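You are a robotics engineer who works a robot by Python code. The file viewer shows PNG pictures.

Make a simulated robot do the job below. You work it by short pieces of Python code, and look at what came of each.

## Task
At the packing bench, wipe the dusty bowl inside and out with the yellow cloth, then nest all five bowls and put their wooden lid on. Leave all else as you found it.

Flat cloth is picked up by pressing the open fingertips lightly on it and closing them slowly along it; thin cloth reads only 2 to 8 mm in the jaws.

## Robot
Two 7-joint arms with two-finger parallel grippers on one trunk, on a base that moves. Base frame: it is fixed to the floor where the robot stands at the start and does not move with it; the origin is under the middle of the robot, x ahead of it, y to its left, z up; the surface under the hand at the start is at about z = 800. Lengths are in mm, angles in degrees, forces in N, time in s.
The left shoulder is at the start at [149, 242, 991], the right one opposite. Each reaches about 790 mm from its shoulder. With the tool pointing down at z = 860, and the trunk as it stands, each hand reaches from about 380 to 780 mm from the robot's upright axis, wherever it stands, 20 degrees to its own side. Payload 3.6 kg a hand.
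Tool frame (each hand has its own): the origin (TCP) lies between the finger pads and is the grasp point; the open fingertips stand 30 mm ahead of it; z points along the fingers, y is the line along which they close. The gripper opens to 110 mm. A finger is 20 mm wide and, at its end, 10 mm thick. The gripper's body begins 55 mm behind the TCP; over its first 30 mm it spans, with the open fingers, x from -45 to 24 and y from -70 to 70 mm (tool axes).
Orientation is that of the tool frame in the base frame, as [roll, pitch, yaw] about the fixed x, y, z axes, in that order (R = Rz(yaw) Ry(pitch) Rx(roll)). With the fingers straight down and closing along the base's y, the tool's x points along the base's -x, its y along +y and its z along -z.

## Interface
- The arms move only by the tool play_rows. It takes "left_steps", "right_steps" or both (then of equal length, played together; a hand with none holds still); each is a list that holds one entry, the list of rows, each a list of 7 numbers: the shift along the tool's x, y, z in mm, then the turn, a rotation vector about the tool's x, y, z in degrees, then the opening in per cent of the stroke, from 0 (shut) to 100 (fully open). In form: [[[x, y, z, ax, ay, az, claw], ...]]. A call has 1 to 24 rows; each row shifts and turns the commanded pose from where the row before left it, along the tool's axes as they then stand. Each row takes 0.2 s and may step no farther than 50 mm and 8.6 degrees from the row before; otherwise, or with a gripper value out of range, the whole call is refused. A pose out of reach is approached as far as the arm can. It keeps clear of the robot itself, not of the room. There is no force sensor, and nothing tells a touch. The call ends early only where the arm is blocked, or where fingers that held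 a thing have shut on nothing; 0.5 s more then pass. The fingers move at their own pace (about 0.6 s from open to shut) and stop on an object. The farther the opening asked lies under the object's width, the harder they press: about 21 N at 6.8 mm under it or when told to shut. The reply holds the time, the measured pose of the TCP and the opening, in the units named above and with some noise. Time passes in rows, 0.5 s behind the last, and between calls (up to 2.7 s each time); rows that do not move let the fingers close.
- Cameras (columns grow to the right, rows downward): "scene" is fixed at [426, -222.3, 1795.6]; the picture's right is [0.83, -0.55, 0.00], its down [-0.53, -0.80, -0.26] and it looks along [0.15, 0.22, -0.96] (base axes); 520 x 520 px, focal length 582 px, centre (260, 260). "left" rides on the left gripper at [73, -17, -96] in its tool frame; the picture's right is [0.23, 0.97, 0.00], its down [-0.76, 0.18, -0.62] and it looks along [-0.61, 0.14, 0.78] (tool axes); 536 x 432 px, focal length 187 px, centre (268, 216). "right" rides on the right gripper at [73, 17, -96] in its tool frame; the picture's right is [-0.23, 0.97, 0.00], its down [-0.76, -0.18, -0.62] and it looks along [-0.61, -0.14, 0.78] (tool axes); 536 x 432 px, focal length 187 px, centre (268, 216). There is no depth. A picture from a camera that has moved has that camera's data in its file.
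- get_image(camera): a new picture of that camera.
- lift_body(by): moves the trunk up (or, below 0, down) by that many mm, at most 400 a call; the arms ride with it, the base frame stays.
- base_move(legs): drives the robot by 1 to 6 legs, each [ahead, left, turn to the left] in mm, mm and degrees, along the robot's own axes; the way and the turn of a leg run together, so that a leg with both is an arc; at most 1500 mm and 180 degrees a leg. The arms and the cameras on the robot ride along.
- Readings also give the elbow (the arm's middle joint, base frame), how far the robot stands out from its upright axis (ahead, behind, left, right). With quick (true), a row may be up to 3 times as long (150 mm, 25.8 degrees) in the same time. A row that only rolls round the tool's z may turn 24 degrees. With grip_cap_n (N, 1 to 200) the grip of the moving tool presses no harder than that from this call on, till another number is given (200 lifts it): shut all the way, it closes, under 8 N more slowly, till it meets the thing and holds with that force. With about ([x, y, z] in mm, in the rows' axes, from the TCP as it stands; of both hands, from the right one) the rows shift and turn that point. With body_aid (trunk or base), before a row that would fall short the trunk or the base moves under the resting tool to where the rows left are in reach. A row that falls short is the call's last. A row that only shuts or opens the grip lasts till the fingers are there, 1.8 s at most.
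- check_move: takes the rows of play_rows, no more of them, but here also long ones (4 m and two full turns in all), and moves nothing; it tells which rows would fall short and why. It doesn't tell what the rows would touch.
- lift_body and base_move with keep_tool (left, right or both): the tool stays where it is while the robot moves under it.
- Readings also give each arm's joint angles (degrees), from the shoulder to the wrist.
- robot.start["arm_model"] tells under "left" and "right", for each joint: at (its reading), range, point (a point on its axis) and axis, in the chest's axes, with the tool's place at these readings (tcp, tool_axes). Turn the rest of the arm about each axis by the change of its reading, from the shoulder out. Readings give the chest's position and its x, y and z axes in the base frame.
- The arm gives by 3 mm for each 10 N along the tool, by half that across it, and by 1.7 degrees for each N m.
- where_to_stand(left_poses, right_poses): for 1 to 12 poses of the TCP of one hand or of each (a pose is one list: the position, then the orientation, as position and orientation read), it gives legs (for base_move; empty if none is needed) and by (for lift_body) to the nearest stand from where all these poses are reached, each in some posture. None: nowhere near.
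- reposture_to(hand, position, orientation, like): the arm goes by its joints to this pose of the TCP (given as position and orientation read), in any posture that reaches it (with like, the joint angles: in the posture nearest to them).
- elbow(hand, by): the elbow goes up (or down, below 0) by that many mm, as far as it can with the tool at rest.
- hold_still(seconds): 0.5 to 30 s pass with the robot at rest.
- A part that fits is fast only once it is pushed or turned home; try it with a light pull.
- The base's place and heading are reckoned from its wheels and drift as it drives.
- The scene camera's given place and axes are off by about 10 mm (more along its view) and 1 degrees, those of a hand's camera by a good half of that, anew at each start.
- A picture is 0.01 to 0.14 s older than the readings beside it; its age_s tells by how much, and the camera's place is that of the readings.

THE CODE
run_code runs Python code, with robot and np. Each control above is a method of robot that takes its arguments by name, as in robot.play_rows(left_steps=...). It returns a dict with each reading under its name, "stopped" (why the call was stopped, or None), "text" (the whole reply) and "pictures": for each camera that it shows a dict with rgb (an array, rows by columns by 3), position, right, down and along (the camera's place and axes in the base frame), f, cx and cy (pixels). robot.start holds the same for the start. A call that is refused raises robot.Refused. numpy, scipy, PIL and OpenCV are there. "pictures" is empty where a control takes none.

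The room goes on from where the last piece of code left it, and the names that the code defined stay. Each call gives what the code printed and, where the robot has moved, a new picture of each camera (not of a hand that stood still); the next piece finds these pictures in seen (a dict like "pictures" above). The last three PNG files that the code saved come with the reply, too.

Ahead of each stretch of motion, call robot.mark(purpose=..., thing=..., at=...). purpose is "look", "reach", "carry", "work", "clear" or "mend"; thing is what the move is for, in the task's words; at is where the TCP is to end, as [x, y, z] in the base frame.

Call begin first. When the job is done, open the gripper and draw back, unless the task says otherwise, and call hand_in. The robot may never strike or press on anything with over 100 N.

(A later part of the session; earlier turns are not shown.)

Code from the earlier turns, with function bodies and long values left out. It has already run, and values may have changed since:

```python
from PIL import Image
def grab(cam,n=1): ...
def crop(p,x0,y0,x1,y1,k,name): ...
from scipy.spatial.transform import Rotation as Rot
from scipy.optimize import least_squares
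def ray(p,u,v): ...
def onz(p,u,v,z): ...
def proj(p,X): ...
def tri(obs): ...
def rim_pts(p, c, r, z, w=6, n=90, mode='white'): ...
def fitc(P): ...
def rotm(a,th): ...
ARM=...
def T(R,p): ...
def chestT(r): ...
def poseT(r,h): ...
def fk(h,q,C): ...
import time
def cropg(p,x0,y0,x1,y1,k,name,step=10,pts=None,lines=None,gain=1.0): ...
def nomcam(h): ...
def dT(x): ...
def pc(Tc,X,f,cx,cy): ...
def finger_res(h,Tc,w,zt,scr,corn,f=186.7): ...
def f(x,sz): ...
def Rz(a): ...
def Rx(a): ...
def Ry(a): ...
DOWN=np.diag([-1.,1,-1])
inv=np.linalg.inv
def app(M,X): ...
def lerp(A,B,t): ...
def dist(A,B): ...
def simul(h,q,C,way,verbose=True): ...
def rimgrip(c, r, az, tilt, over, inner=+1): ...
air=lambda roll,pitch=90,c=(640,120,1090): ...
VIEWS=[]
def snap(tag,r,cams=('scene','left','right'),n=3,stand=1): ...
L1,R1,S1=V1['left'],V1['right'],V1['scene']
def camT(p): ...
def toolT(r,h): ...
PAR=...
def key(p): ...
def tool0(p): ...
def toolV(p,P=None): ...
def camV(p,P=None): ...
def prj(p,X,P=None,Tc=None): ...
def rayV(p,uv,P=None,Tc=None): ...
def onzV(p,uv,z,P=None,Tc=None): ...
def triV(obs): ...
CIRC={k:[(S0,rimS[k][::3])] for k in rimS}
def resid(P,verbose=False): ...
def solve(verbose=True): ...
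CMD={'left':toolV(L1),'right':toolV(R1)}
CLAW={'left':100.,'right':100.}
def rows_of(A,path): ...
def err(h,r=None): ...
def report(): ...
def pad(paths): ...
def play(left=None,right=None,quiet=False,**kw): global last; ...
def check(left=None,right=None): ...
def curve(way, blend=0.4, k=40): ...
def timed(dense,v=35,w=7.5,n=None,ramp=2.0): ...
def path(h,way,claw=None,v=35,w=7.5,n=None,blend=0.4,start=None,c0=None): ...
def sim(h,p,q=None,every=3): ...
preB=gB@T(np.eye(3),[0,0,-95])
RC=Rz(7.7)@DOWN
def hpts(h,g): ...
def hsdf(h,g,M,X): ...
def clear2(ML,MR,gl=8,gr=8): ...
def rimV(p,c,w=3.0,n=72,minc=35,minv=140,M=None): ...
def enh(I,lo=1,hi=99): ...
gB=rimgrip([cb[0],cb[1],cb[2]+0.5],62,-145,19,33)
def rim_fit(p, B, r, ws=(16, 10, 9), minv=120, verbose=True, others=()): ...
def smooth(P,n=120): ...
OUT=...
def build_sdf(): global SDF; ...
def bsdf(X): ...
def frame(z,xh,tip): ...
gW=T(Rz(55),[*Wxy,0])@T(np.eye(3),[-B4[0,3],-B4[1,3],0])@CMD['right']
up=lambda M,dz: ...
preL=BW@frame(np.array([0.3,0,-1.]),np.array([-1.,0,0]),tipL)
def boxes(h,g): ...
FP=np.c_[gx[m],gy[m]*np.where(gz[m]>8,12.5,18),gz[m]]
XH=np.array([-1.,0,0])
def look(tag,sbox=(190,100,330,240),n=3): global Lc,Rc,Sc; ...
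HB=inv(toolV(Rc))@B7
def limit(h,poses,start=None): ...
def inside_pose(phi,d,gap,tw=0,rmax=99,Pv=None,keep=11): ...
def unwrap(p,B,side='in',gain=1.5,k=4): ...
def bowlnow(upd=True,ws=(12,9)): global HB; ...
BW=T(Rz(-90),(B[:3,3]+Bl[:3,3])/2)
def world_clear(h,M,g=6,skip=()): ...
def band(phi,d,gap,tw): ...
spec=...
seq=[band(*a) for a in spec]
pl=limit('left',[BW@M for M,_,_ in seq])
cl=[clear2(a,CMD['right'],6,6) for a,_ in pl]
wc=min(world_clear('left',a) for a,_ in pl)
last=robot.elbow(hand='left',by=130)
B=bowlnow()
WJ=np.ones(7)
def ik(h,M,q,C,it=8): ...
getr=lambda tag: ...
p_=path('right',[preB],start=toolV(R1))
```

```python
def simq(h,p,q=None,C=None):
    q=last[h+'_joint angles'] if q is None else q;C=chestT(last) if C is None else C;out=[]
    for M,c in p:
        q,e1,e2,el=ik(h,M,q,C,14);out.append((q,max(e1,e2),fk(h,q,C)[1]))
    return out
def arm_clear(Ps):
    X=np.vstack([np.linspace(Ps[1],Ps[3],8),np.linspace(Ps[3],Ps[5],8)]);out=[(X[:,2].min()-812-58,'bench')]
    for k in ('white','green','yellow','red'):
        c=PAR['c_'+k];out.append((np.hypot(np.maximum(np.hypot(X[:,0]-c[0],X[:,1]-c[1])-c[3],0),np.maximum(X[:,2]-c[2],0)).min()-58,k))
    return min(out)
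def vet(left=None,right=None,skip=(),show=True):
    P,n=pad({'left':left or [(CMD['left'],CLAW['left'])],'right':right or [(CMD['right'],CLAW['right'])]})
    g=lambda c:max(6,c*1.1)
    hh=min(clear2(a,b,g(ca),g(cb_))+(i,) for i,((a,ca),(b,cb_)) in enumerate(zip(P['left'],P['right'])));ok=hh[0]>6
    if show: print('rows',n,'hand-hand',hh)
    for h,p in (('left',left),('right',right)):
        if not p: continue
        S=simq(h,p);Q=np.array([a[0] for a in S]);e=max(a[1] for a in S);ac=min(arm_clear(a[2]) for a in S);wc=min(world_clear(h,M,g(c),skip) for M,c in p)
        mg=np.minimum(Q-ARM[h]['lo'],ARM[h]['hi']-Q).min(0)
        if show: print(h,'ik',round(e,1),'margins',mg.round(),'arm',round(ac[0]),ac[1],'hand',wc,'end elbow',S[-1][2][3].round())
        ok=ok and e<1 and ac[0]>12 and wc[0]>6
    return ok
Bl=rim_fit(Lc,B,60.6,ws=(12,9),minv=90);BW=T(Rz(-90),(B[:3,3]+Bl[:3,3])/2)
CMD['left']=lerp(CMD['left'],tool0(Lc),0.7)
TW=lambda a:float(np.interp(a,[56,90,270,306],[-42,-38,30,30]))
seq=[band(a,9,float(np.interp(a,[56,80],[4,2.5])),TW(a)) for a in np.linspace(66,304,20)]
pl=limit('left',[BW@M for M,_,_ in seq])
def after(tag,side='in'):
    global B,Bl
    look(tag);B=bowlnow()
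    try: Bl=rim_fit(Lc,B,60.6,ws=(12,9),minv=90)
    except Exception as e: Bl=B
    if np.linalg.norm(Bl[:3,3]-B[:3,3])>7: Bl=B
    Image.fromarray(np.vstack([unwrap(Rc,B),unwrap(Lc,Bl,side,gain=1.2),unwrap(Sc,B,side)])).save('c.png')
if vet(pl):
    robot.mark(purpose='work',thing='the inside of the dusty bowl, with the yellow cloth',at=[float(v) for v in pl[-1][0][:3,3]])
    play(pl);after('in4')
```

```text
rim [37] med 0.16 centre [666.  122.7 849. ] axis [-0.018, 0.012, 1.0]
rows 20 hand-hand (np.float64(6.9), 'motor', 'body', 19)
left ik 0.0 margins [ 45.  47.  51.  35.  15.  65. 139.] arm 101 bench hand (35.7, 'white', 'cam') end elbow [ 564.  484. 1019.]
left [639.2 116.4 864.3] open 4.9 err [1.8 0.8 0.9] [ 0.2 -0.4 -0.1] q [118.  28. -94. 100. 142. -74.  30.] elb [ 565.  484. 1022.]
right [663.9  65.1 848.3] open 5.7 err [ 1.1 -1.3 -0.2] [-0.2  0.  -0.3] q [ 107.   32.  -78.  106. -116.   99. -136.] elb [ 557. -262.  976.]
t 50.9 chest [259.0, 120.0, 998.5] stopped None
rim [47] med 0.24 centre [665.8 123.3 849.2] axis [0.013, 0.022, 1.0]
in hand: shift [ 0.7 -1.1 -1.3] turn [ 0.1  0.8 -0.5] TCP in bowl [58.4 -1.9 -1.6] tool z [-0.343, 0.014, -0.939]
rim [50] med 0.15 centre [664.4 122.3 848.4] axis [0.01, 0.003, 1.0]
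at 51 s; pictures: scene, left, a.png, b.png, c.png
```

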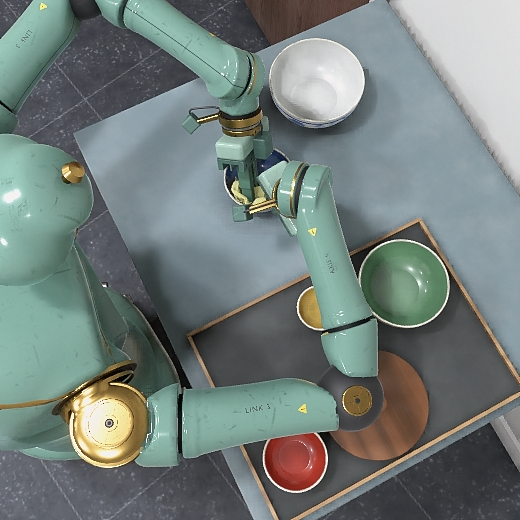

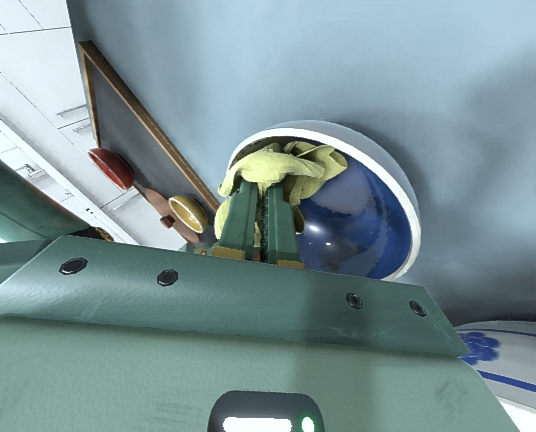

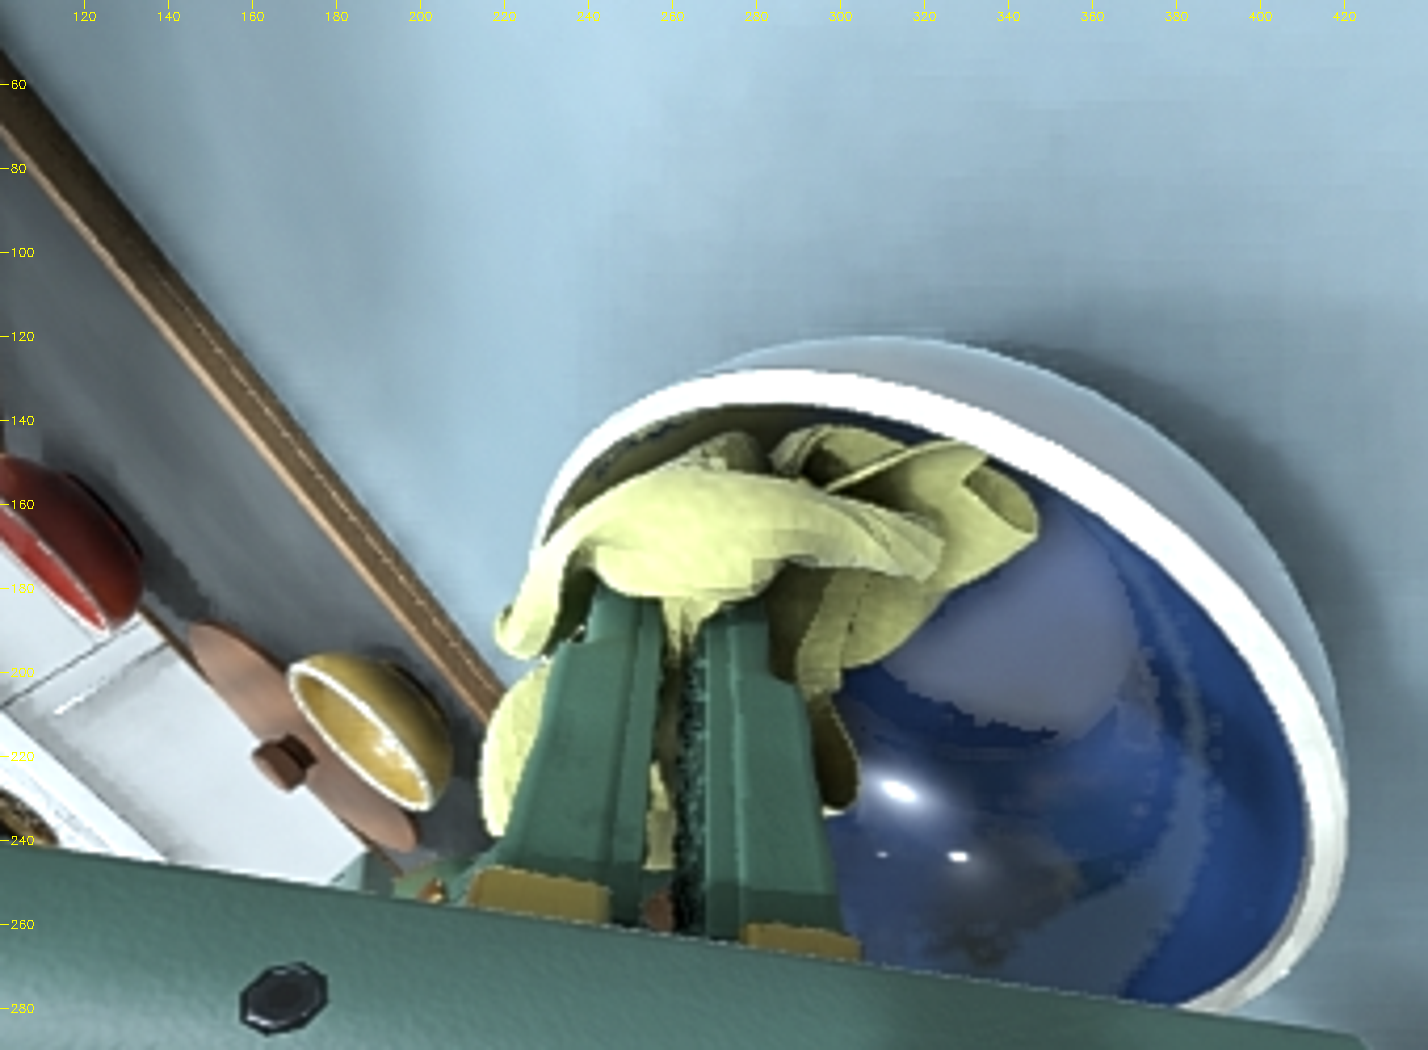

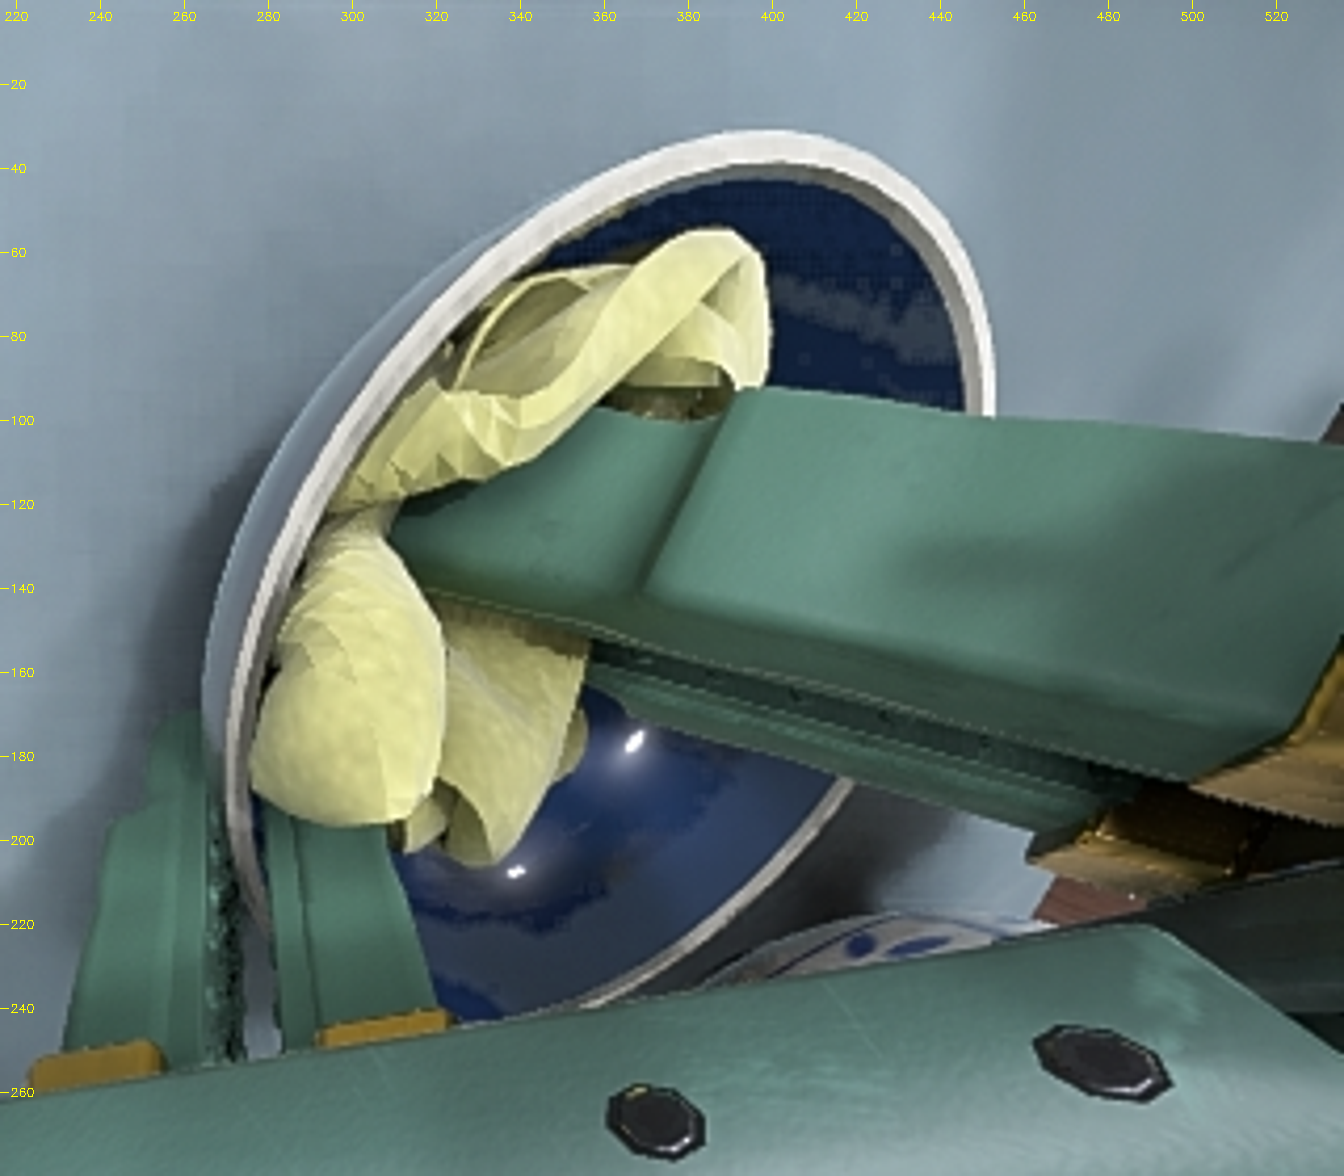

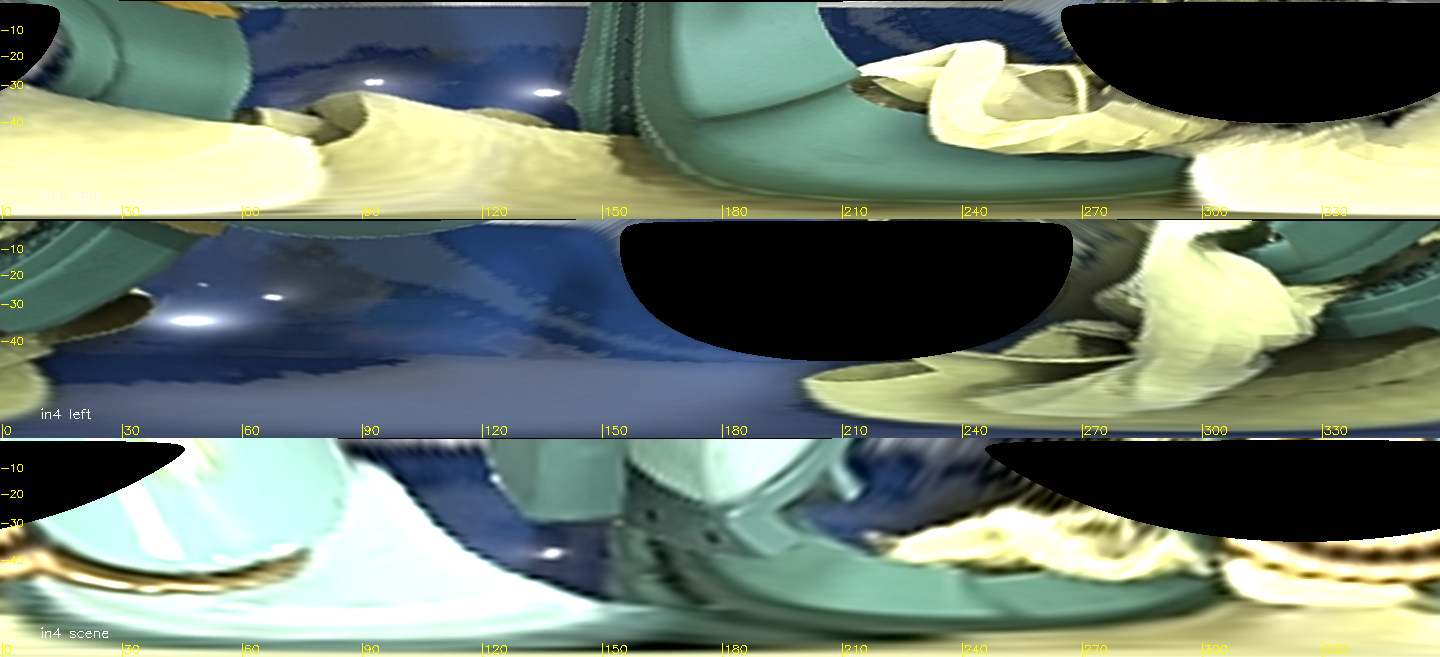

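```python
def out_pose(phi,d,gap,lean,tw=0):
    # wiper's pose in the bowl frame; contact at depth d; lean: tool axis from the bowl's axis; tool x toward the axis
    i=np.argmin(abs(OUT[:,1]+d));t=np.gradient(OUT,axis=0)[i];t/=np.linalg.norm(t);n=np.array([-t[1],0,t[0]]);c=np.array([OUT[i,0],0,OUT[i,1]])
    l=np.radians(lean);z=np.array([-np.sin(l),0,np.cos(l)]);M=frame(z,np.array([-1.,0,0]),c)@T(Rz(tw),[0,0,0])
    X=app(M,FP[FP[:,2]==30]);h=(X-c)@n;w=np.exp(-(h-h.min())/1.5);e=(X*w[:,None]).sum(0)/w.sum()
    M[:3,3]+=c-e+n*(gap+1)
    if gap<15:
        M[:3,3]+=n*3
        for _ in range(4): M[:3,3]+=n*(gap+3-bsdf(app(M,FP)).min())
        M[:3,3]-=n*3
    return T(Rz(phi),[0,0,0])@M
def bowl_air(u,x):
    yaw,pitch,roll=x[0:3]+x[3:6]*u+x[6:9]*u*u
    return T(Rz(yaw)@Rx(pitch)@Rz(roll-90),x[9:12]+x[12:15]*u)
def trial(x,lift=0,show=True,d=14,lean=38,qs=None):
    C=up(chestT(last),lift);O=out_pose(0,d,3,lean);res={}
    for h in ('left','right'):
        pose=lambda u:bowl_air(u,x)@(T(Rz(180+135*u),[0,0,0])@O if h=='left' else inv(HB))
        A=up(CMD[h],lift)
        S0_=simq(h,[(lerp(A,pose(0),t),0) for t in np.linspace(0,1,11)[1:]],C=C,q=None if qs is None else qs[h])
        Sp=simq(h,[(pose(u),0) for u in np.linspace(0,1,10)[1:]],S0_[-1][0],C);Sm=simq(h,[(pose(-u),0) for u in np.linspace(0,1,10)[1:]],S0_[-1][0],C)
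        res[h]=Sm[::-1]+[S0_[-1]]+Sp
        if show:
            for i in (0,3,6,9,12,15,18): a=res[h][i];print(h,i,a[0].round(),round(a[1],1),'elb',a[2][3].round(),'wr',a[2][5].round())
    return res
t0=time.time()
x0=np.array([15,100,-25, 0,0,-25, 0,0,0, 640,90,1040, 0,0,0.])
_=trial(x0,100);print(time.time()-t0)
for ph in (30,40,50,-30,-40,-50): print(ph,clear2(out_pose(ph,14,3,38),inv(HB),6,6),clear2(out_pose(ph,38,3,25),inv(HB),6,6))
print(clear2(out_pose(0,38,3,25),inv(HB),6,6),clear2(out_pose(0,45,3,15),inv(HB),6,6))
```

```text
left 0 [ 59.  21. -36.  85. 163. -79.  76.] 0.0 elb [478. 461. 873.] wr [728. 326. 928.]
left 3 [ 80.  20. -42.  73. 163. -98.  64.] 0.0 elb [545. 451. 957.] wr [ 790.  322. 1042.]
left 6 [105.  26. -64.  76. 163. -93.  41.] 0.0 elb [ 569.  474. 1072.] wr [ 774.  294. 1168.]
left 9 [127.  30. -81.  93. 150. -77.  25.] 0.0 elb [ 549.  495. 1171.] wr [ 686.  255. 1257.]
left 12 [137.  32. -83. 116. 119. -69.  30.] 0.0 elb [ 528.  501. 1217.] wr [ 562.  219. 1271.]
left 15 [143.  27. -88. 139.  84. -77.  48.] 0.0 elb [ 523.  478. 1246.] wr [ 450.  200. 1207.]
left 18 [  83.    7.  -72.  143.   45. -125.   12.] 49.0 elb [557. 373. 952.] wr [ 420.  161. 1094.]
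right 0 [  37.    2.  -11.  103.  -87.   87. -171.] 16.6 elb [ 389. -125.  799.] wr [651. -67. 907.]
right 3 [  36.    1.  -11.  102.  -87.   89. -171.] 6.2 elb [ 384. -122.  797.] wr [650. -66. 897.]
right 6 [  40.   18.  -27.  104.  -61.   70. -171.] 0.0 elb [ 399. -206.  815.] wr [641. -69. 894.]
right 9 [  40.   23.  -30.  108.  -56.   62. -162.] 0.0 elb [ 394. -230.  822.] wr [626. -74. 901.]
right 12 [  39.   26.  -31.  113.  -55.   56. -150.] 0.0 elb [ 389. -244.  826.] wr [611. -80. 910.]
right 15 [  39.   29.  -32.  117.  -55.   50. -139.] 0.0 elb [ 386. -261.  833.] wr [598. -85. 921.]
right 18 [  40.   33.  -33.  121.  -54.   44. -127.] 0.0 elb [ 387. -278.  843.] wr [587. -91. 935.]
0.16173219680786133
30 (np.float64(12.1), 'f+', 'F-') (np.float64(9.8), 'f+', 'f-')
40 (np.float64(22.5), 'f+', 'F-') (np.float64(17.3), 'f+', 'f-')
50 (np.float64(32.1), 'f+', 'f+') (np.float64(24.0), 'f+', 'f+')
-30 (np.float64(8.6), 'f-', 'F-') (np.float64(7.0), 'f-', 'f-')
-40 (np.float64(18.9), 'f-', 'F-') (np.float64(14.9), 'f-', 'f-')
-50 (np.float64(28.6), 'f-', 'F+') (np.float64(21.5), 'f-', 'f+')
(np.float64(1.2), 'f+', 'f-') (np.float64(9.9), 'f+', 'f-')
at 51 s; pictures: none, as the robot has not moved
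```

```python
def swivel(h,q,C,deg):
    q=np.array(q,float);M=fk(h,q,C)[0];n=6
    for _ in range(n):
        F,Ps,As=fk(h,q,C);J=np.r_[np.cross(As,F[:3,3]-Ps).T/300,As.T];v=np.linalg.svd(J)[2][-1]
        u=(Ps[5]-Ps[1]);u/=np.linalg.norm(u);om=(As[:3].T@v[:3])@u*(1 if h=='left' else -1)
        q=ik(h,M,q+v/om*deg/n,C)[0]
    return q
def trial(x,lift=0,show=True,d=14,lean=36):
    C=up(chestT(last),lift);O=OP[(d,lean)];res={}
    for j,h in enumerate(('left','right')):
        pose=lambda u:bowl_air(u,x)@(T(Rz(180+138*u),[0,0,0])@O if h=='left' else inv(HB))
        A=up(CMD[h],lift);q=swivel(h,last[h+'_joint angles'],C,x[15+j])
        S0_=simq(h,[(lerp(A,pose(0),t),0) for t in np.linspace(0,1,11)[1:]],q,C)
        Sp=simq(h,[(pose(u),0) for u in np.linspace(0,1,10)[1:]],S0_[-1][0],C);Sm=simq(h,[(pose(-u),0) for u in np.linspace(0,1,10)[1:]],S0_[-1][0],C)
        res[h]=Sm[::-1]+[S0_[-1]]+Sp
        if show:
            for i in (0,3,6,9,12,15,18): a=res[h][i];print(h,i,a[0].round(),round(a[1],1),'elb',a[2][3].round(),'wr',a[2][5].round(),'nz %.2f'%(bowl_air(i/9-1,x)[:3,:3]@Rz(180+138*(i/9-1))@[.96,0,-.27])[2])
    return res
OP={(14,36):out_pose(0,14,3,36),(38,26):out_pose(0,38,3,26)}
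relu=lambda a:np.maximum(a,0)
def cost(x,lift):
    res=trial(x,lift,False);r=[]
    for h in res:
        for i,(q,e,Ps) in enumerate(res[h]):
            if i%2: continue
            mg=np.minimum(q-ARM[h]['lo'],ARM[h]['hi']-q)
            r+=list(relu(np.array([15,20,15,15,15,25,15])-mg)/3)+[e/2,relu(925-Ps[3,2])/8,relu(925-Ps[5,2])/8,relu(560-Ps[5,0])/10,relu(30-abs(q[5]))/4,relu(45-q[3])/5]
    for u in np.linspace(-1,1,7): r.append(relu(0.15-(bowl_air(u,x)[:3,:3]@Rz(180+138*u)@[.96,0,-.27])[2])/0.12)
    r+=list(x[3:6]/[30,30,60])+list(x[6:9]/20)+list((x[9:12]-[660,100,1060])/80)+list(x[12:15]/50)+list(x[15:17]/30)+[(x[1]-105)/40,x[0]/40]
    return np.array(r,float)
SOL={}
for lift in (150,):
    x=np.array([15,110,-55, 0,0,-45, 0,0,0, 680,100,1080, 0,0,0., 0,20])
    t0=time.time();o=least_squares(cost,x,args=(lift,),diff_step=None,x_scale=np.r_[[10]*9,[30]*6,10,10],max_nfev=10,jac=lambda x,l:(lambda f0:np.stack([(cost(x+np.eye(17)[i]*1.0,l)-f0) for i in range(17)],1))(cost(x,l)))
    SOL[lift]=o.x;print(lift,o.x,o.cost,time.time()-t0);trial(o.x,lift)
```

```text
150 [  12.7  108.2  -49.4   -4.5    3.2  -41.7   14.1   21.1   -8.4  690.9   92.  1168.7   -3.8  -21.1 -111.4   -0.6   15.1] 60.868618246922686 14.675960540771484
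left 0 [ 88.  44. -38. 115. 118. -49. 158.] 0.0 elb [ 503.  566. 1068.] wr [ 636.  379. 1244.] nz -0.54
left 3 [ 93.  21. -32.  74. 152. -95. 107.] 0.0 elb [ 565.  461. 1071.] wr [ 781.  367. 1240.] nz -0.28
left 6 [ 111.    6.  -34.   40.  163. -130.   82.] 0.0 elb [ 589.  380. 1162.] wr [ 838.  315. 1293.] nz 0.21
left 9 [ 120.    5.  -52.   41.  163. -128.   53.] 0.0 elb [ 582.  368. 1209.] wr [ 810.  259. 1352.] nz 0.68
left 12 [ 119.    7.  -52.   66.  144. -123.   44.] 0.0 elb [ 584.  378. 1201.] wr [ 728.  200. 1378.] nz 0.95
left 15 [ 119.    5.  -57.   86.  129. -125.   43.] 0.0 elb [ 585.  365. 1197.] wr [ 633.  129. 1359.] nz 0.95
left 18 [ 121.   -2.  -70.   95.  121. -132.   43.] 0.0 elb [ 582.  324. 1202.] wr [ 559.   52. 1300.] nz 0.74
right 0 [  64.    3.  -32.   94.  -31.   57. -163.] 0.0 elb [ 507. -123.  929.] wr [ 700.   30. 1081.] nz -0.54
right 3 [  62.   16.  -35.  102.  -33.   49. -154.] 0.0 elb [ 495. -189.  926.] wr [ 683.  -20. 1068.] nz -0.28
right 6 [  60.   26.  -39.  110.  -33.   39. -143.] 0.0 elb [ 475. -240.  930.] wr [ 655.  -51. 1056.] nz 0.21
right 9 [  57.   33.  -42.  116.  -29.   31. -133.] 0.0 elb [ 454. -275.  934.] wr [ 628.  -70. 1040.] nz 0.68
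right 12 [  54.   37.  -43.  118.  -23.   29. -124.] 0.0 elb [ 435. -295.  934.] wr [ 612.  -83. 1020.] nz 0.95
right 15 [  51.   40.  -44.  117.  -16.   36. -117.] 0.0 elb [ 421. -306.  933.] wr [611. -96. 994.] nz 0.95
right 18 [  52.   41.  -48.  108.  -11.   54. -107.] 0.0 elb [ 422. -310.  937.] wr [ 631. -111.  956.] nz 0.74
at 51 s; pictures: none, as the robot has not moved
```

```python
PH0,PH1=172,532
def trial(x,lift=0,show=True,d=14,lean=36):
    C=up(chestT(last),lift);O=OP[(d,lean)];res={}
    ph=lambda u:PH0+(PH1-PH0)*(u+1)/2
    for j,h in enumerate(('left','right')):
        pose=lambda u:bowl_air(u,x)@(T(Rz(ph(u)),[0,0,0])@O if h=='left' else inv(HB))
        A=up(CMD[h],lift);q=swivel(h,last[h+'_joint angles'],C,x[15+j])
        S0_=simq(h,[(lerp(A,pose(-1),t),0) for t in np.linspace(0,1,11)[1:]],q,C)
        res[h]=simq(h,[(pose(u),0) for u in np.linspace(-1,1,19)],S0_[-1][0],C)
        if show:
            for i in (0,3,6,9,12,15,18): a=res[h][i];print(h,i,a[0].round(),round(a[1],1),'elb',a[2][3].round(),'wr',a[2][5].round(),'nz %.2f'%(bowl_air(i/9-1,x)[:3,:3]@Rz(ph(i/9-1))@[.96,0,-.27])[2])
    return res
def cost(x,lift):
    res=trial(x,lift,False);r=[]
    for h in res:
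        for i,(q,e,Ps) in enumerate(res[h]):
            if i%2: continue
            mg=np.minimum(q-ARM[h]['lo'],ARM[h]['hi']-q)
            r+=list(relu(np.array([15,20,15,12,15,25,15])-mg)/3)+[e/2,relu(915-Ps[3,2])/8,relu(915-Ps[5,2])/8,relu(540-Ps[5,0])/10,relu(25-abs(q[5]))/4,relu(45-q[3])/5]
    for u in np.linspace(-1,1,7): r.append(relu(0.6-(bowl_air(u,x)[:3,:3]@Rz(PH0+(PH1-PH0)*(u+1)/2)@[.96,0,-.27])[2])/0.15)
    r+=list(x[3:5]/[15,15])+list(x[6:9]/12)+list((x[9:12]-[660,100,1020])/80)+list(x[12:15]/40)+list(x[15:17]/20)+[(x[1]-100)/30,x[0]/30]
    return np.array(r,float)
for lift in (0,120):
    x=np.array([0,90,-145, 0,0,-120, 0,0,0, 660,100,1030+lift/2, 0,0,0., 0,20])
    t0=time.time();o=least_squares(cost,x,args=(lift,),x_scale=np.r_[[10]*9,[30]*6,10,10],max_nfev=16,jac=lambda x,l:(lambda f0:np.stack([(cost(x+np.eye(17)[i]*1.0,l)-f0) for i in range(17)],1))(cost(x,l)))
    SOL[lift]=o.x;print(lift,o.x,o.cost,time.time()-t0);trial(o.x,lift)
```

```text
0 [  -4.5   94.5 -148.2   -9.5   25.5 -114.3   -2.6    8.5  -12.4  686.6  200.   994.8   -8.7  120.8   43.8  -48.8   47.9] 84.9146956966426 22.7758047580719
left 0 [  95.    2.  -24.   44.  158. -129.   33.] 0.0 elb [584. 360. 931.] wr [ 850.  294. 1025.] nz 0.49
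left 3 [  93.   10.  -21.   73.  147. -126.   30.] 0.0 elb [578. 407. 919.] wr [ 777.  333. 1117.] nz 0.81
left 6 [  93.   16.  -18.   93.  143. -130.   26.] 0.0 elb [572. 440. 922.] wr [ 694.  357. 1171.] nz 0.94
left 9 [  92.   21.  -15.  109.  143. -135.   19.] 0.0 elb [564. 467. 923.] wr [ 619.  378. 1193.] nz 0.90
left 12 [  91.   26.   -9.  119.  147. -142.    8.] 0.0 elb [552. 492. 919.] wr [ 565.  405. 1194.] nz 0.73
left 15 [  87.   30.   -1.  124.  156. -149.   -8.] 0.0 elb [536. 517. 909.] wr [ 534.  444. 1189.] nz 0.52
left 18 [  85.   38.    4.  122.  163. -150.  -34.] 0.0 elb [509. 555. 908.] wr [ 524.  491. 1190.] nz 0.34
right 0 [  88.   56.  -79.  122.  -13.   15. -144.] 0.0 elb [ 463. -364.  919.] wr [ 611. -115.  909.] nz 0.49
right 3 [ 109.   50.  -93.  131.   13.  -13. -114.] 0.0 elb [ 502. -340.  984.] wr [573. -60. 971.] nz 0.81
right 6 [123.  40. -92. 128.  44. -23. -91.] 0.0 elb [ 532. -298. 1042.] wr [ 571.  -11. 1039.] nz 0.94
right 9 [ 138.   31. -103.  114.   79.   -8.  -85.] 0.0 elb [ 532. -257. 1115.] wr [ 611.   21. 1088.] nz 0.90
right 12 [ 155.   14. -131.   97.   64.   39.  -41.] 0.0 elb [ 513. -176. 1190.] wr [ 677.   38. 1085.] nz 0.73
right 15 [ 140.    6. -130.   80.   61.   63.  -16.] 0.0 elb [ 561. -132. 1125.] wr [ 736.   72. 1017.] nz 0.52
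right 18 [ 119.  -10. -125.   53.   59.   88.    6.] 0.0 elb [ 580.  -44. 1015.] wr [759. 162. 917.] nz 0.34
120 [  -2.7   98.1 -143.5   -6.2   35.6 -124.5   -6.6    5.3    8.2  745.9  121.1 1001.7  -17.5   18.9   28.     7.5   22.5] 34.70354060747587 15.81130862236023
left 0 [  93.   18.  -52.   51.  163. -101.  -27.] 0.0 elb [ 571.  436. 1034.] wr [ 841.  344. 1079.] nz 0.74
left 3 [ 93.  28. -53.  77. 144. -83. -25.] 0.0 elb [ 554.  487. 1037.] wr [ 781.  336. 1135.] nz 0.87
left 6 [ 96.  33. -56.  95. 126. -76. -20.] 0.0 elb [ 546.  511. 1056.] wr [ 718.  314. 1179.] nz 0.93
left 9 [100.  35. -59. 108. 111. -77. -17.] 0.0 elb [ 545.  520. 1076.] wr [ 658.  286. 1203.] nz 0.87
left 12 [102.  36. -61. 120. 100. -81. -21.] 0.0 elb [ 542.  525. 1083.] wr [ 604.  269. 1203.] nz 0.70
left 15 [ 99.  40. -60. 129.  92. -82. -41.] 0.0 elb [ 530.  542. 1071.] wr [ 568.  279. 1185.] nz 0.43
left 18 [ 92.  47. -56. 131.  94. -75. -81.] 0.0 elb [ 499.  574. 1051.] wr [ 569.  318. 1166.] nz 0.18
right 0 [  60.   28.  -43.   85.  -72.   58. -171.] 0.0 elb [ 475. -249.  904.] wr [ 724. -105.  929.] nz 0.74
right 3 [ 60.  37. -52. 108. -81.  27. -92.] 0.0 elb [ 458. -291.  919.] wr [647. -75. 962.] nz 0.87
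right 6 [  68.   37.  -52.  117. -114.   33.  -10.] 0.0 elb [ 480. -291.  943.] wr [ 627.  -57. 1030.] nz 0.93
right 9 [  72.   32.  -44.  109. -101.   48.   15.] 0.0 elb [ 504. -268.  952.] wr [ 667.  -65. 1078.] nz 0.87
right 12 [ 72.  24. -38.  92. -79.  61.  24.] 0.0 elb [ 518. -234.  945.] wr [ 733.  -82. 1064.] nz 0.70
right 15 [ 71.  14. -34.  70. -63.  77.  25.] 0.0 elb [ 526. -183.  931.] wr [787. -74. 993.] nz 0.43
right 18 [ 73.   1. -33.  42. -52. 101.  22.] 0.0 elb [ 539. -109.  939.] wr [812. -17. 908.] nz 0.18
at 51 s; pictures: none, as the robot has not moved
```

```python
xh=Rz(-10)@XH
way=[BW@frame(np.array([0.42,-0.1,-1.]),Rz(15)@XH,np.array([-5,-12,12.])),BW@frame(np.array([0.36,0,-1.]),Rz(0)@XH,np.array([-40,0,70.])),BW@frame(np.array([0.55,-0.1,-1.]),xh,np.array([-135,10,85.]))]
pl=path('left',way,v=24,w=7)
if vet(pl):
    robot.mark(purpose='work',thing='the yellow cloth, out of the bowl and toward its outside',at=[float(v) for v in pl[-1][0][:3,3]])
    play(pl);look('in5',sbox=(200,120,320,230));B=bowlnow()
```

```text
rows 13 hand-hand (np.float64(8.6), 'motor', 'body', 0)
left ik 0.0 margins [ 42.  50.  53.  43.  10.  62. 142.] arm 110 white hand (66.8, 'white', 'body') end elbow [ 506.  568. 1044.]
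left [681.  273.1 959.9] open 4.9 err [ 1.8 -0.3  0.1] [0.1 0.1 0. ] q [ 122.   46.  -81.   97.  153. -103.  -12.] elb [ 510.  569. 1043.]
right [663.9  67.8 848.1] open 5.7 err [ 1.1  1.2 -0.4] [-0.   0.2 -0.5] q [ 106.   32.  -78.  106. -116.   99. -135.] elb [ 557. -259.  977.]
t 54.4 chest [259.1, 120.0, 998.4] stopped None
rim [70] med 0.18 centre [666.2 126.8 847.2] axis [0.008, 0.017, 1.0]
in hand: shift [-0.3  1.1  1.7] turn [-0.1 -0.4  0.2] TCP in bowl [60.  -1.9 -0.3] tool z [-0.341, 0.006, -0.94]
at 55 s; pictures: scene, left, a.png, b.png, c.png
```

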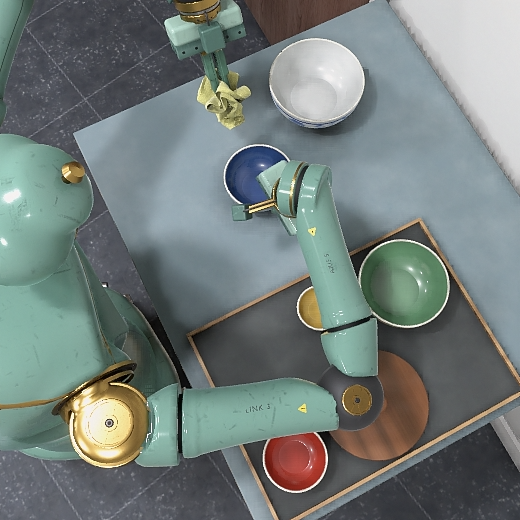

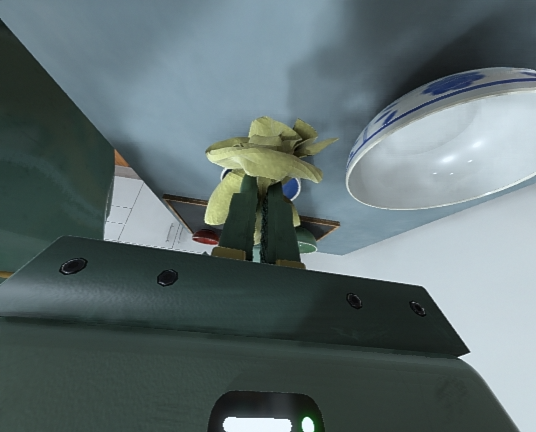

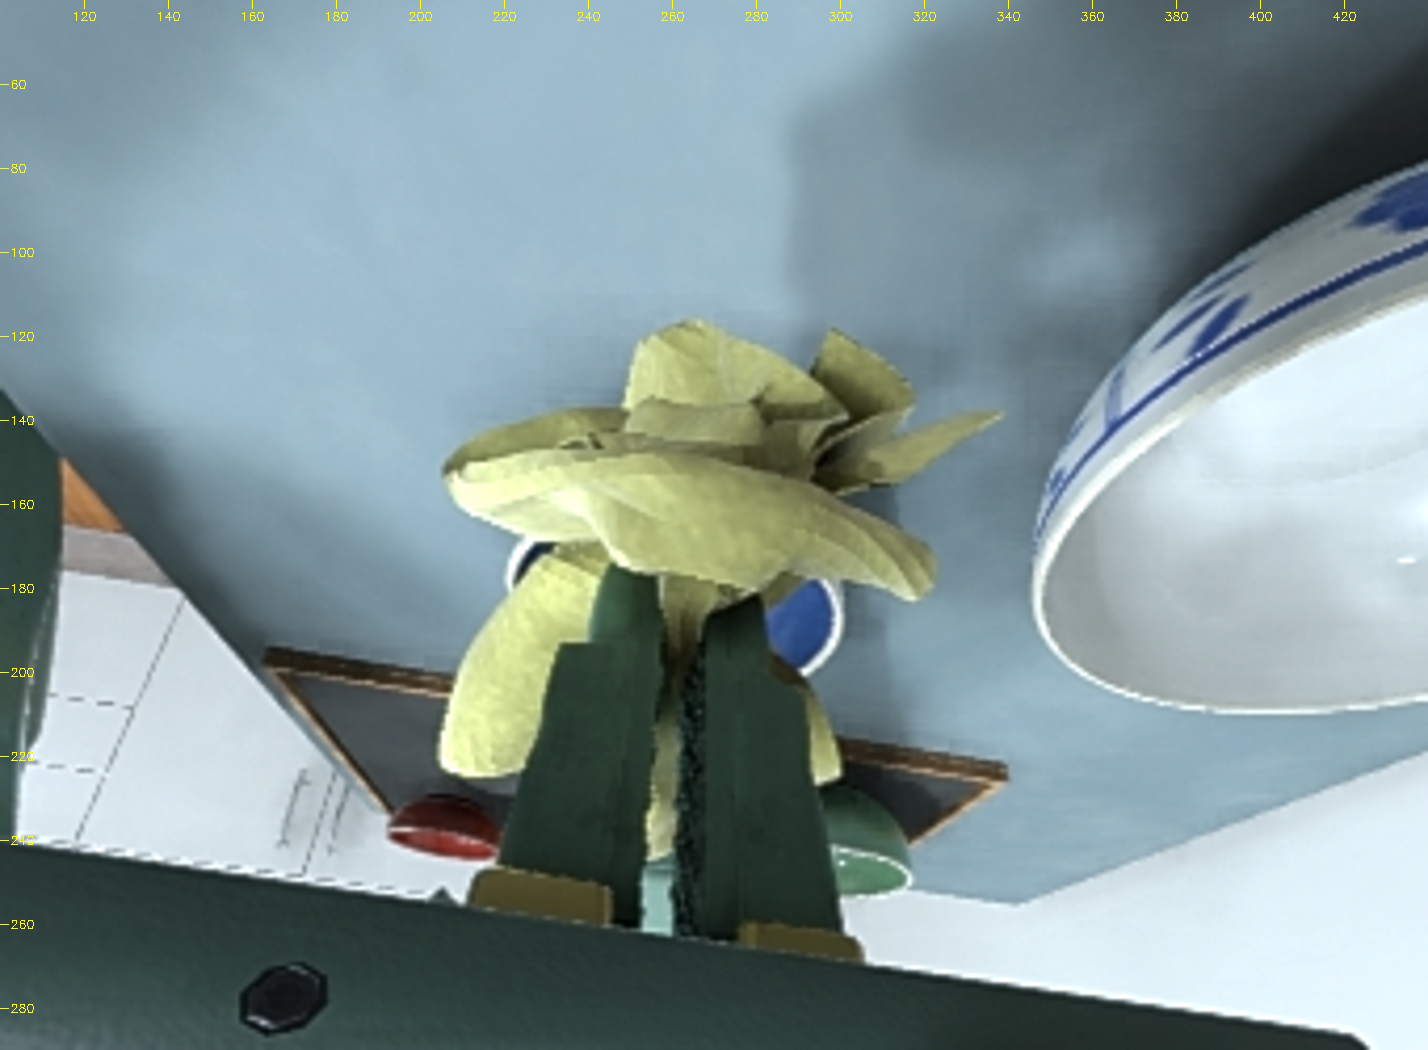

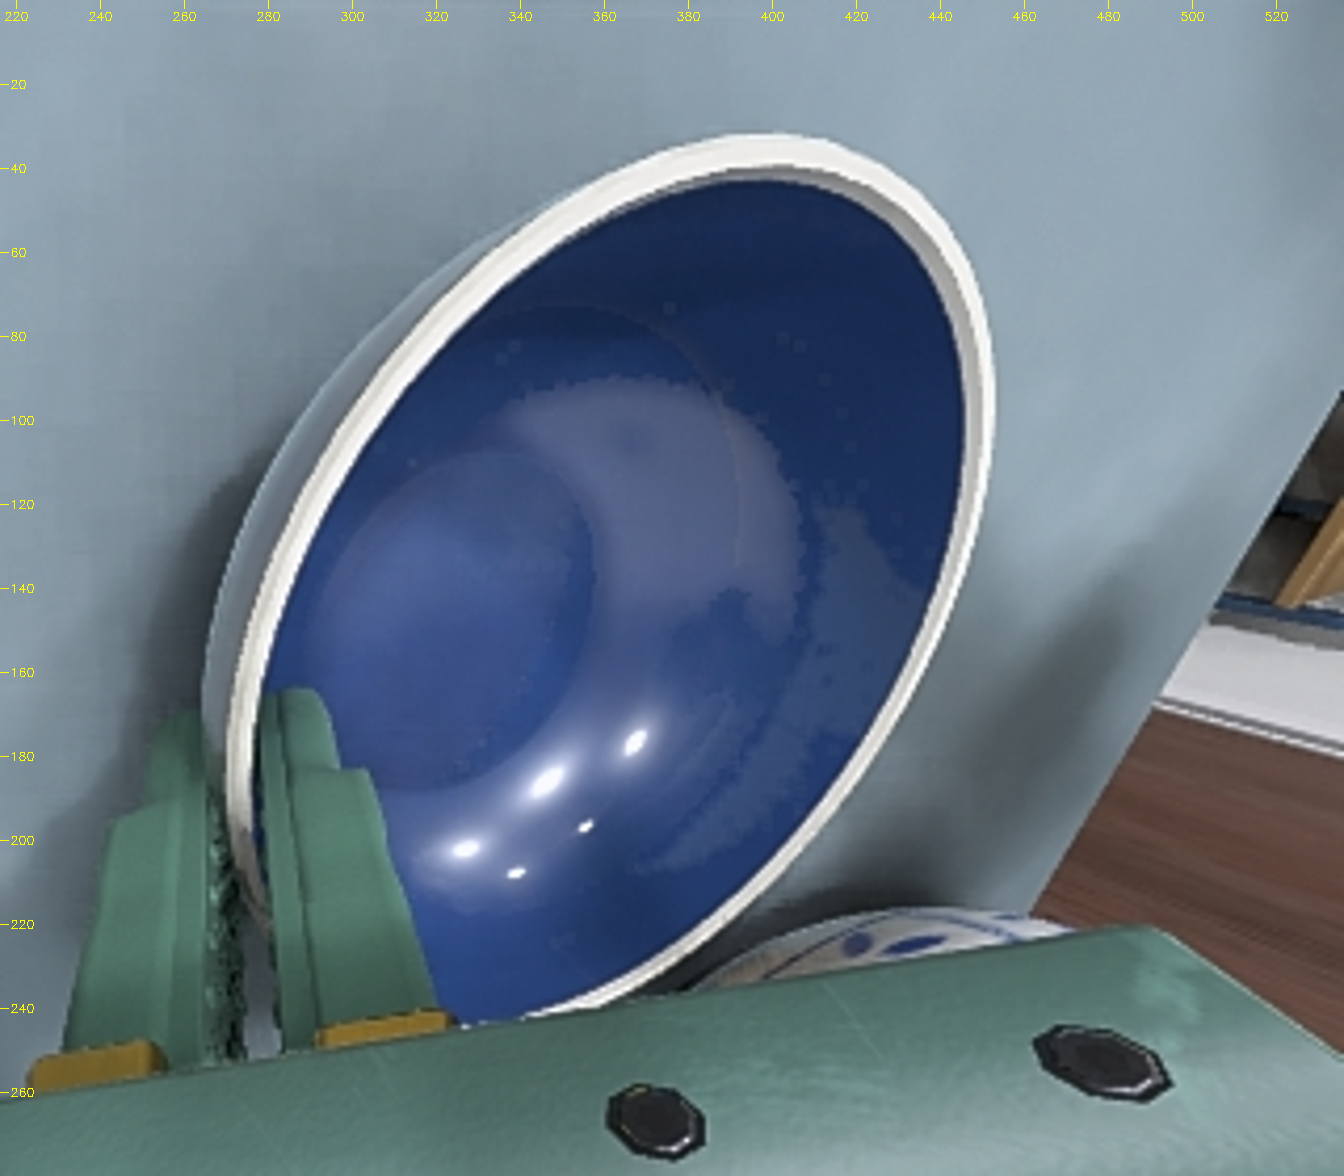

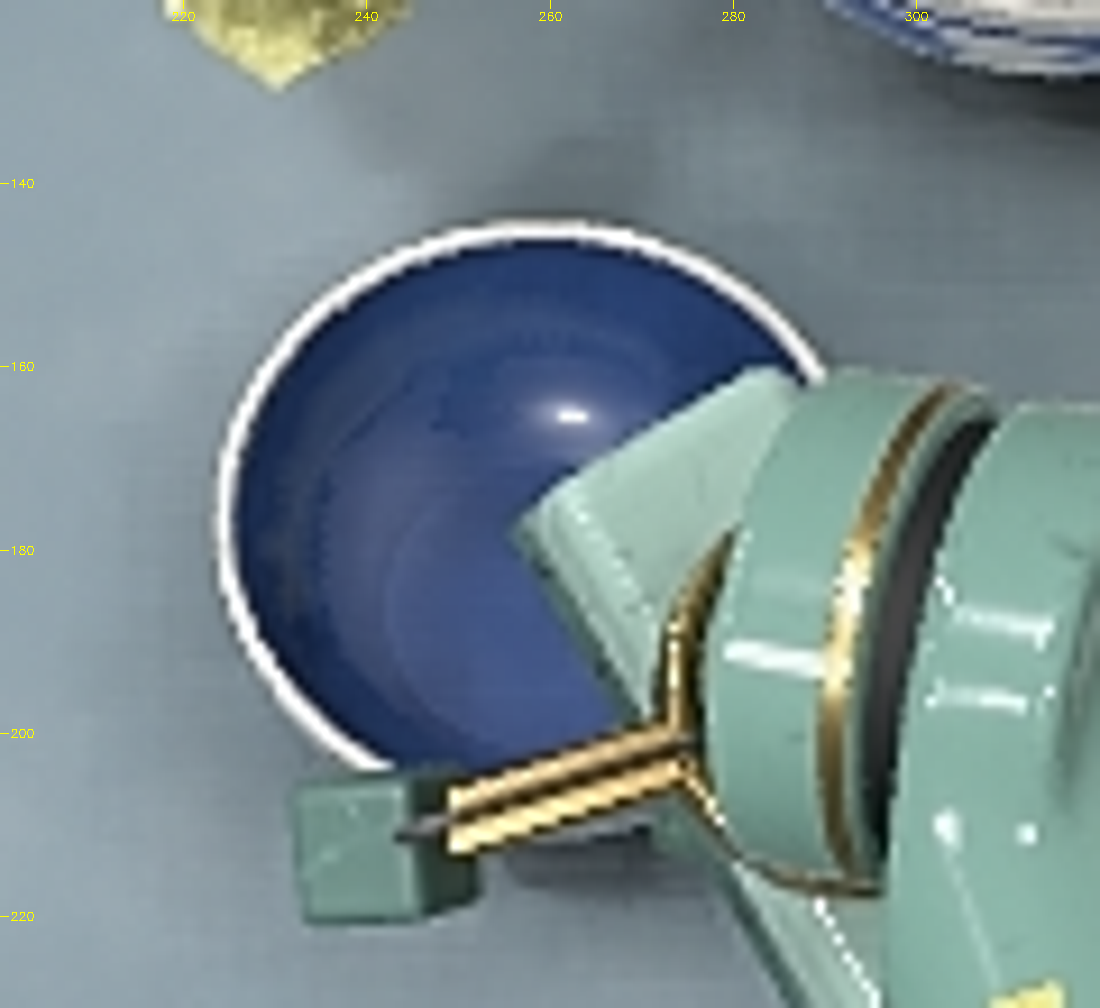

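```python
IN5=(Lc,Rc,Sc,B)
CIRC['white'].append((Lc,np.array([(347.5,183),(355,160),(380,125),(410,104),(370,204),(405,209)])))
robot.mark(purpose='carry',thing='the dusty bowl, lifted to wipe its outside',at=[664,66,998])
last=robot.lift_body(by=150);print(last['text'])
look('lift',sbox=(180,60,380,260))
for h,p in (('left',Lc),('right',Rc)):
    print(h,tool0(p)[:3,3]-CMD[h][:3,3],dist(tool0(p),CMD[h]));CMD[h]=tool0(p).copy()
B=bowlnow()
I=unwrap(IN5[1],IN5[3],gain=1).astype(float);J=unwrap(Rc,B,gain=1).astype(float)
Image.fromarray(np.clip(np.vstack([I,J])*[3.5,2.5,1.5],0,255).astype(np.uint8)).save('a.png')
```

```text
t: 57.0
left_position: [679.7, 273.3, 1108.3]
left_orientation: [179.8, 29.0, 80.0]
left_opening: 4.9
left_joint angles: [103.3, 36.6, -70.2, 79.7, 150.8, -115.6, -13.0]
left_elbow: [476.7, 525.5, 1171.3]
right_position: [664.6, 65.9, 998.1]
right_orientation: [160.9, 0.1, 179.6]
right_opening: 5.7
right_joint angles: [104.8, 27.3, -90.7, 89.8, -103.3, 88.3, -143.9]
right_elbow: [503.1, -240.3, 1170.3]
trunk travel left (down, up): [-263.0, 500.0]
robot x, y, heading: [132.2, 118.1, -0.0]
stands out: [622.0, 313.0, 481.0, 422.0]
chest position: [194.0, 119.7, 1150.0]
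chest axes: [[0.9831, 0.0017, -0.1832], [-0.0017, 1.0, 0.0], [0.1832, 0.0003, 0.9831]]
left [  0.7  -0.  149.2] (np.float64(149.17105095565816), np.float64(0.32895727344069725))
right [  1.6  -0.3 149.8] (np.float64(149.79958595746265), np.float64(0.4926160442911971))
rim [71] med 0.13 centre [666.3 126.1 997.5] axis [-0.003, 0.02, 1.0]
in hand: shift [-0.   0.1  0.2] turn [ 0.3 -0.4 -0.1] TCP in bowl [60.1 -1.8 -0.4] tool z [-0.346, -0.001, -0.938]
at 58 s; pictures: scene, right, left, b.png, c.png, a.png
```

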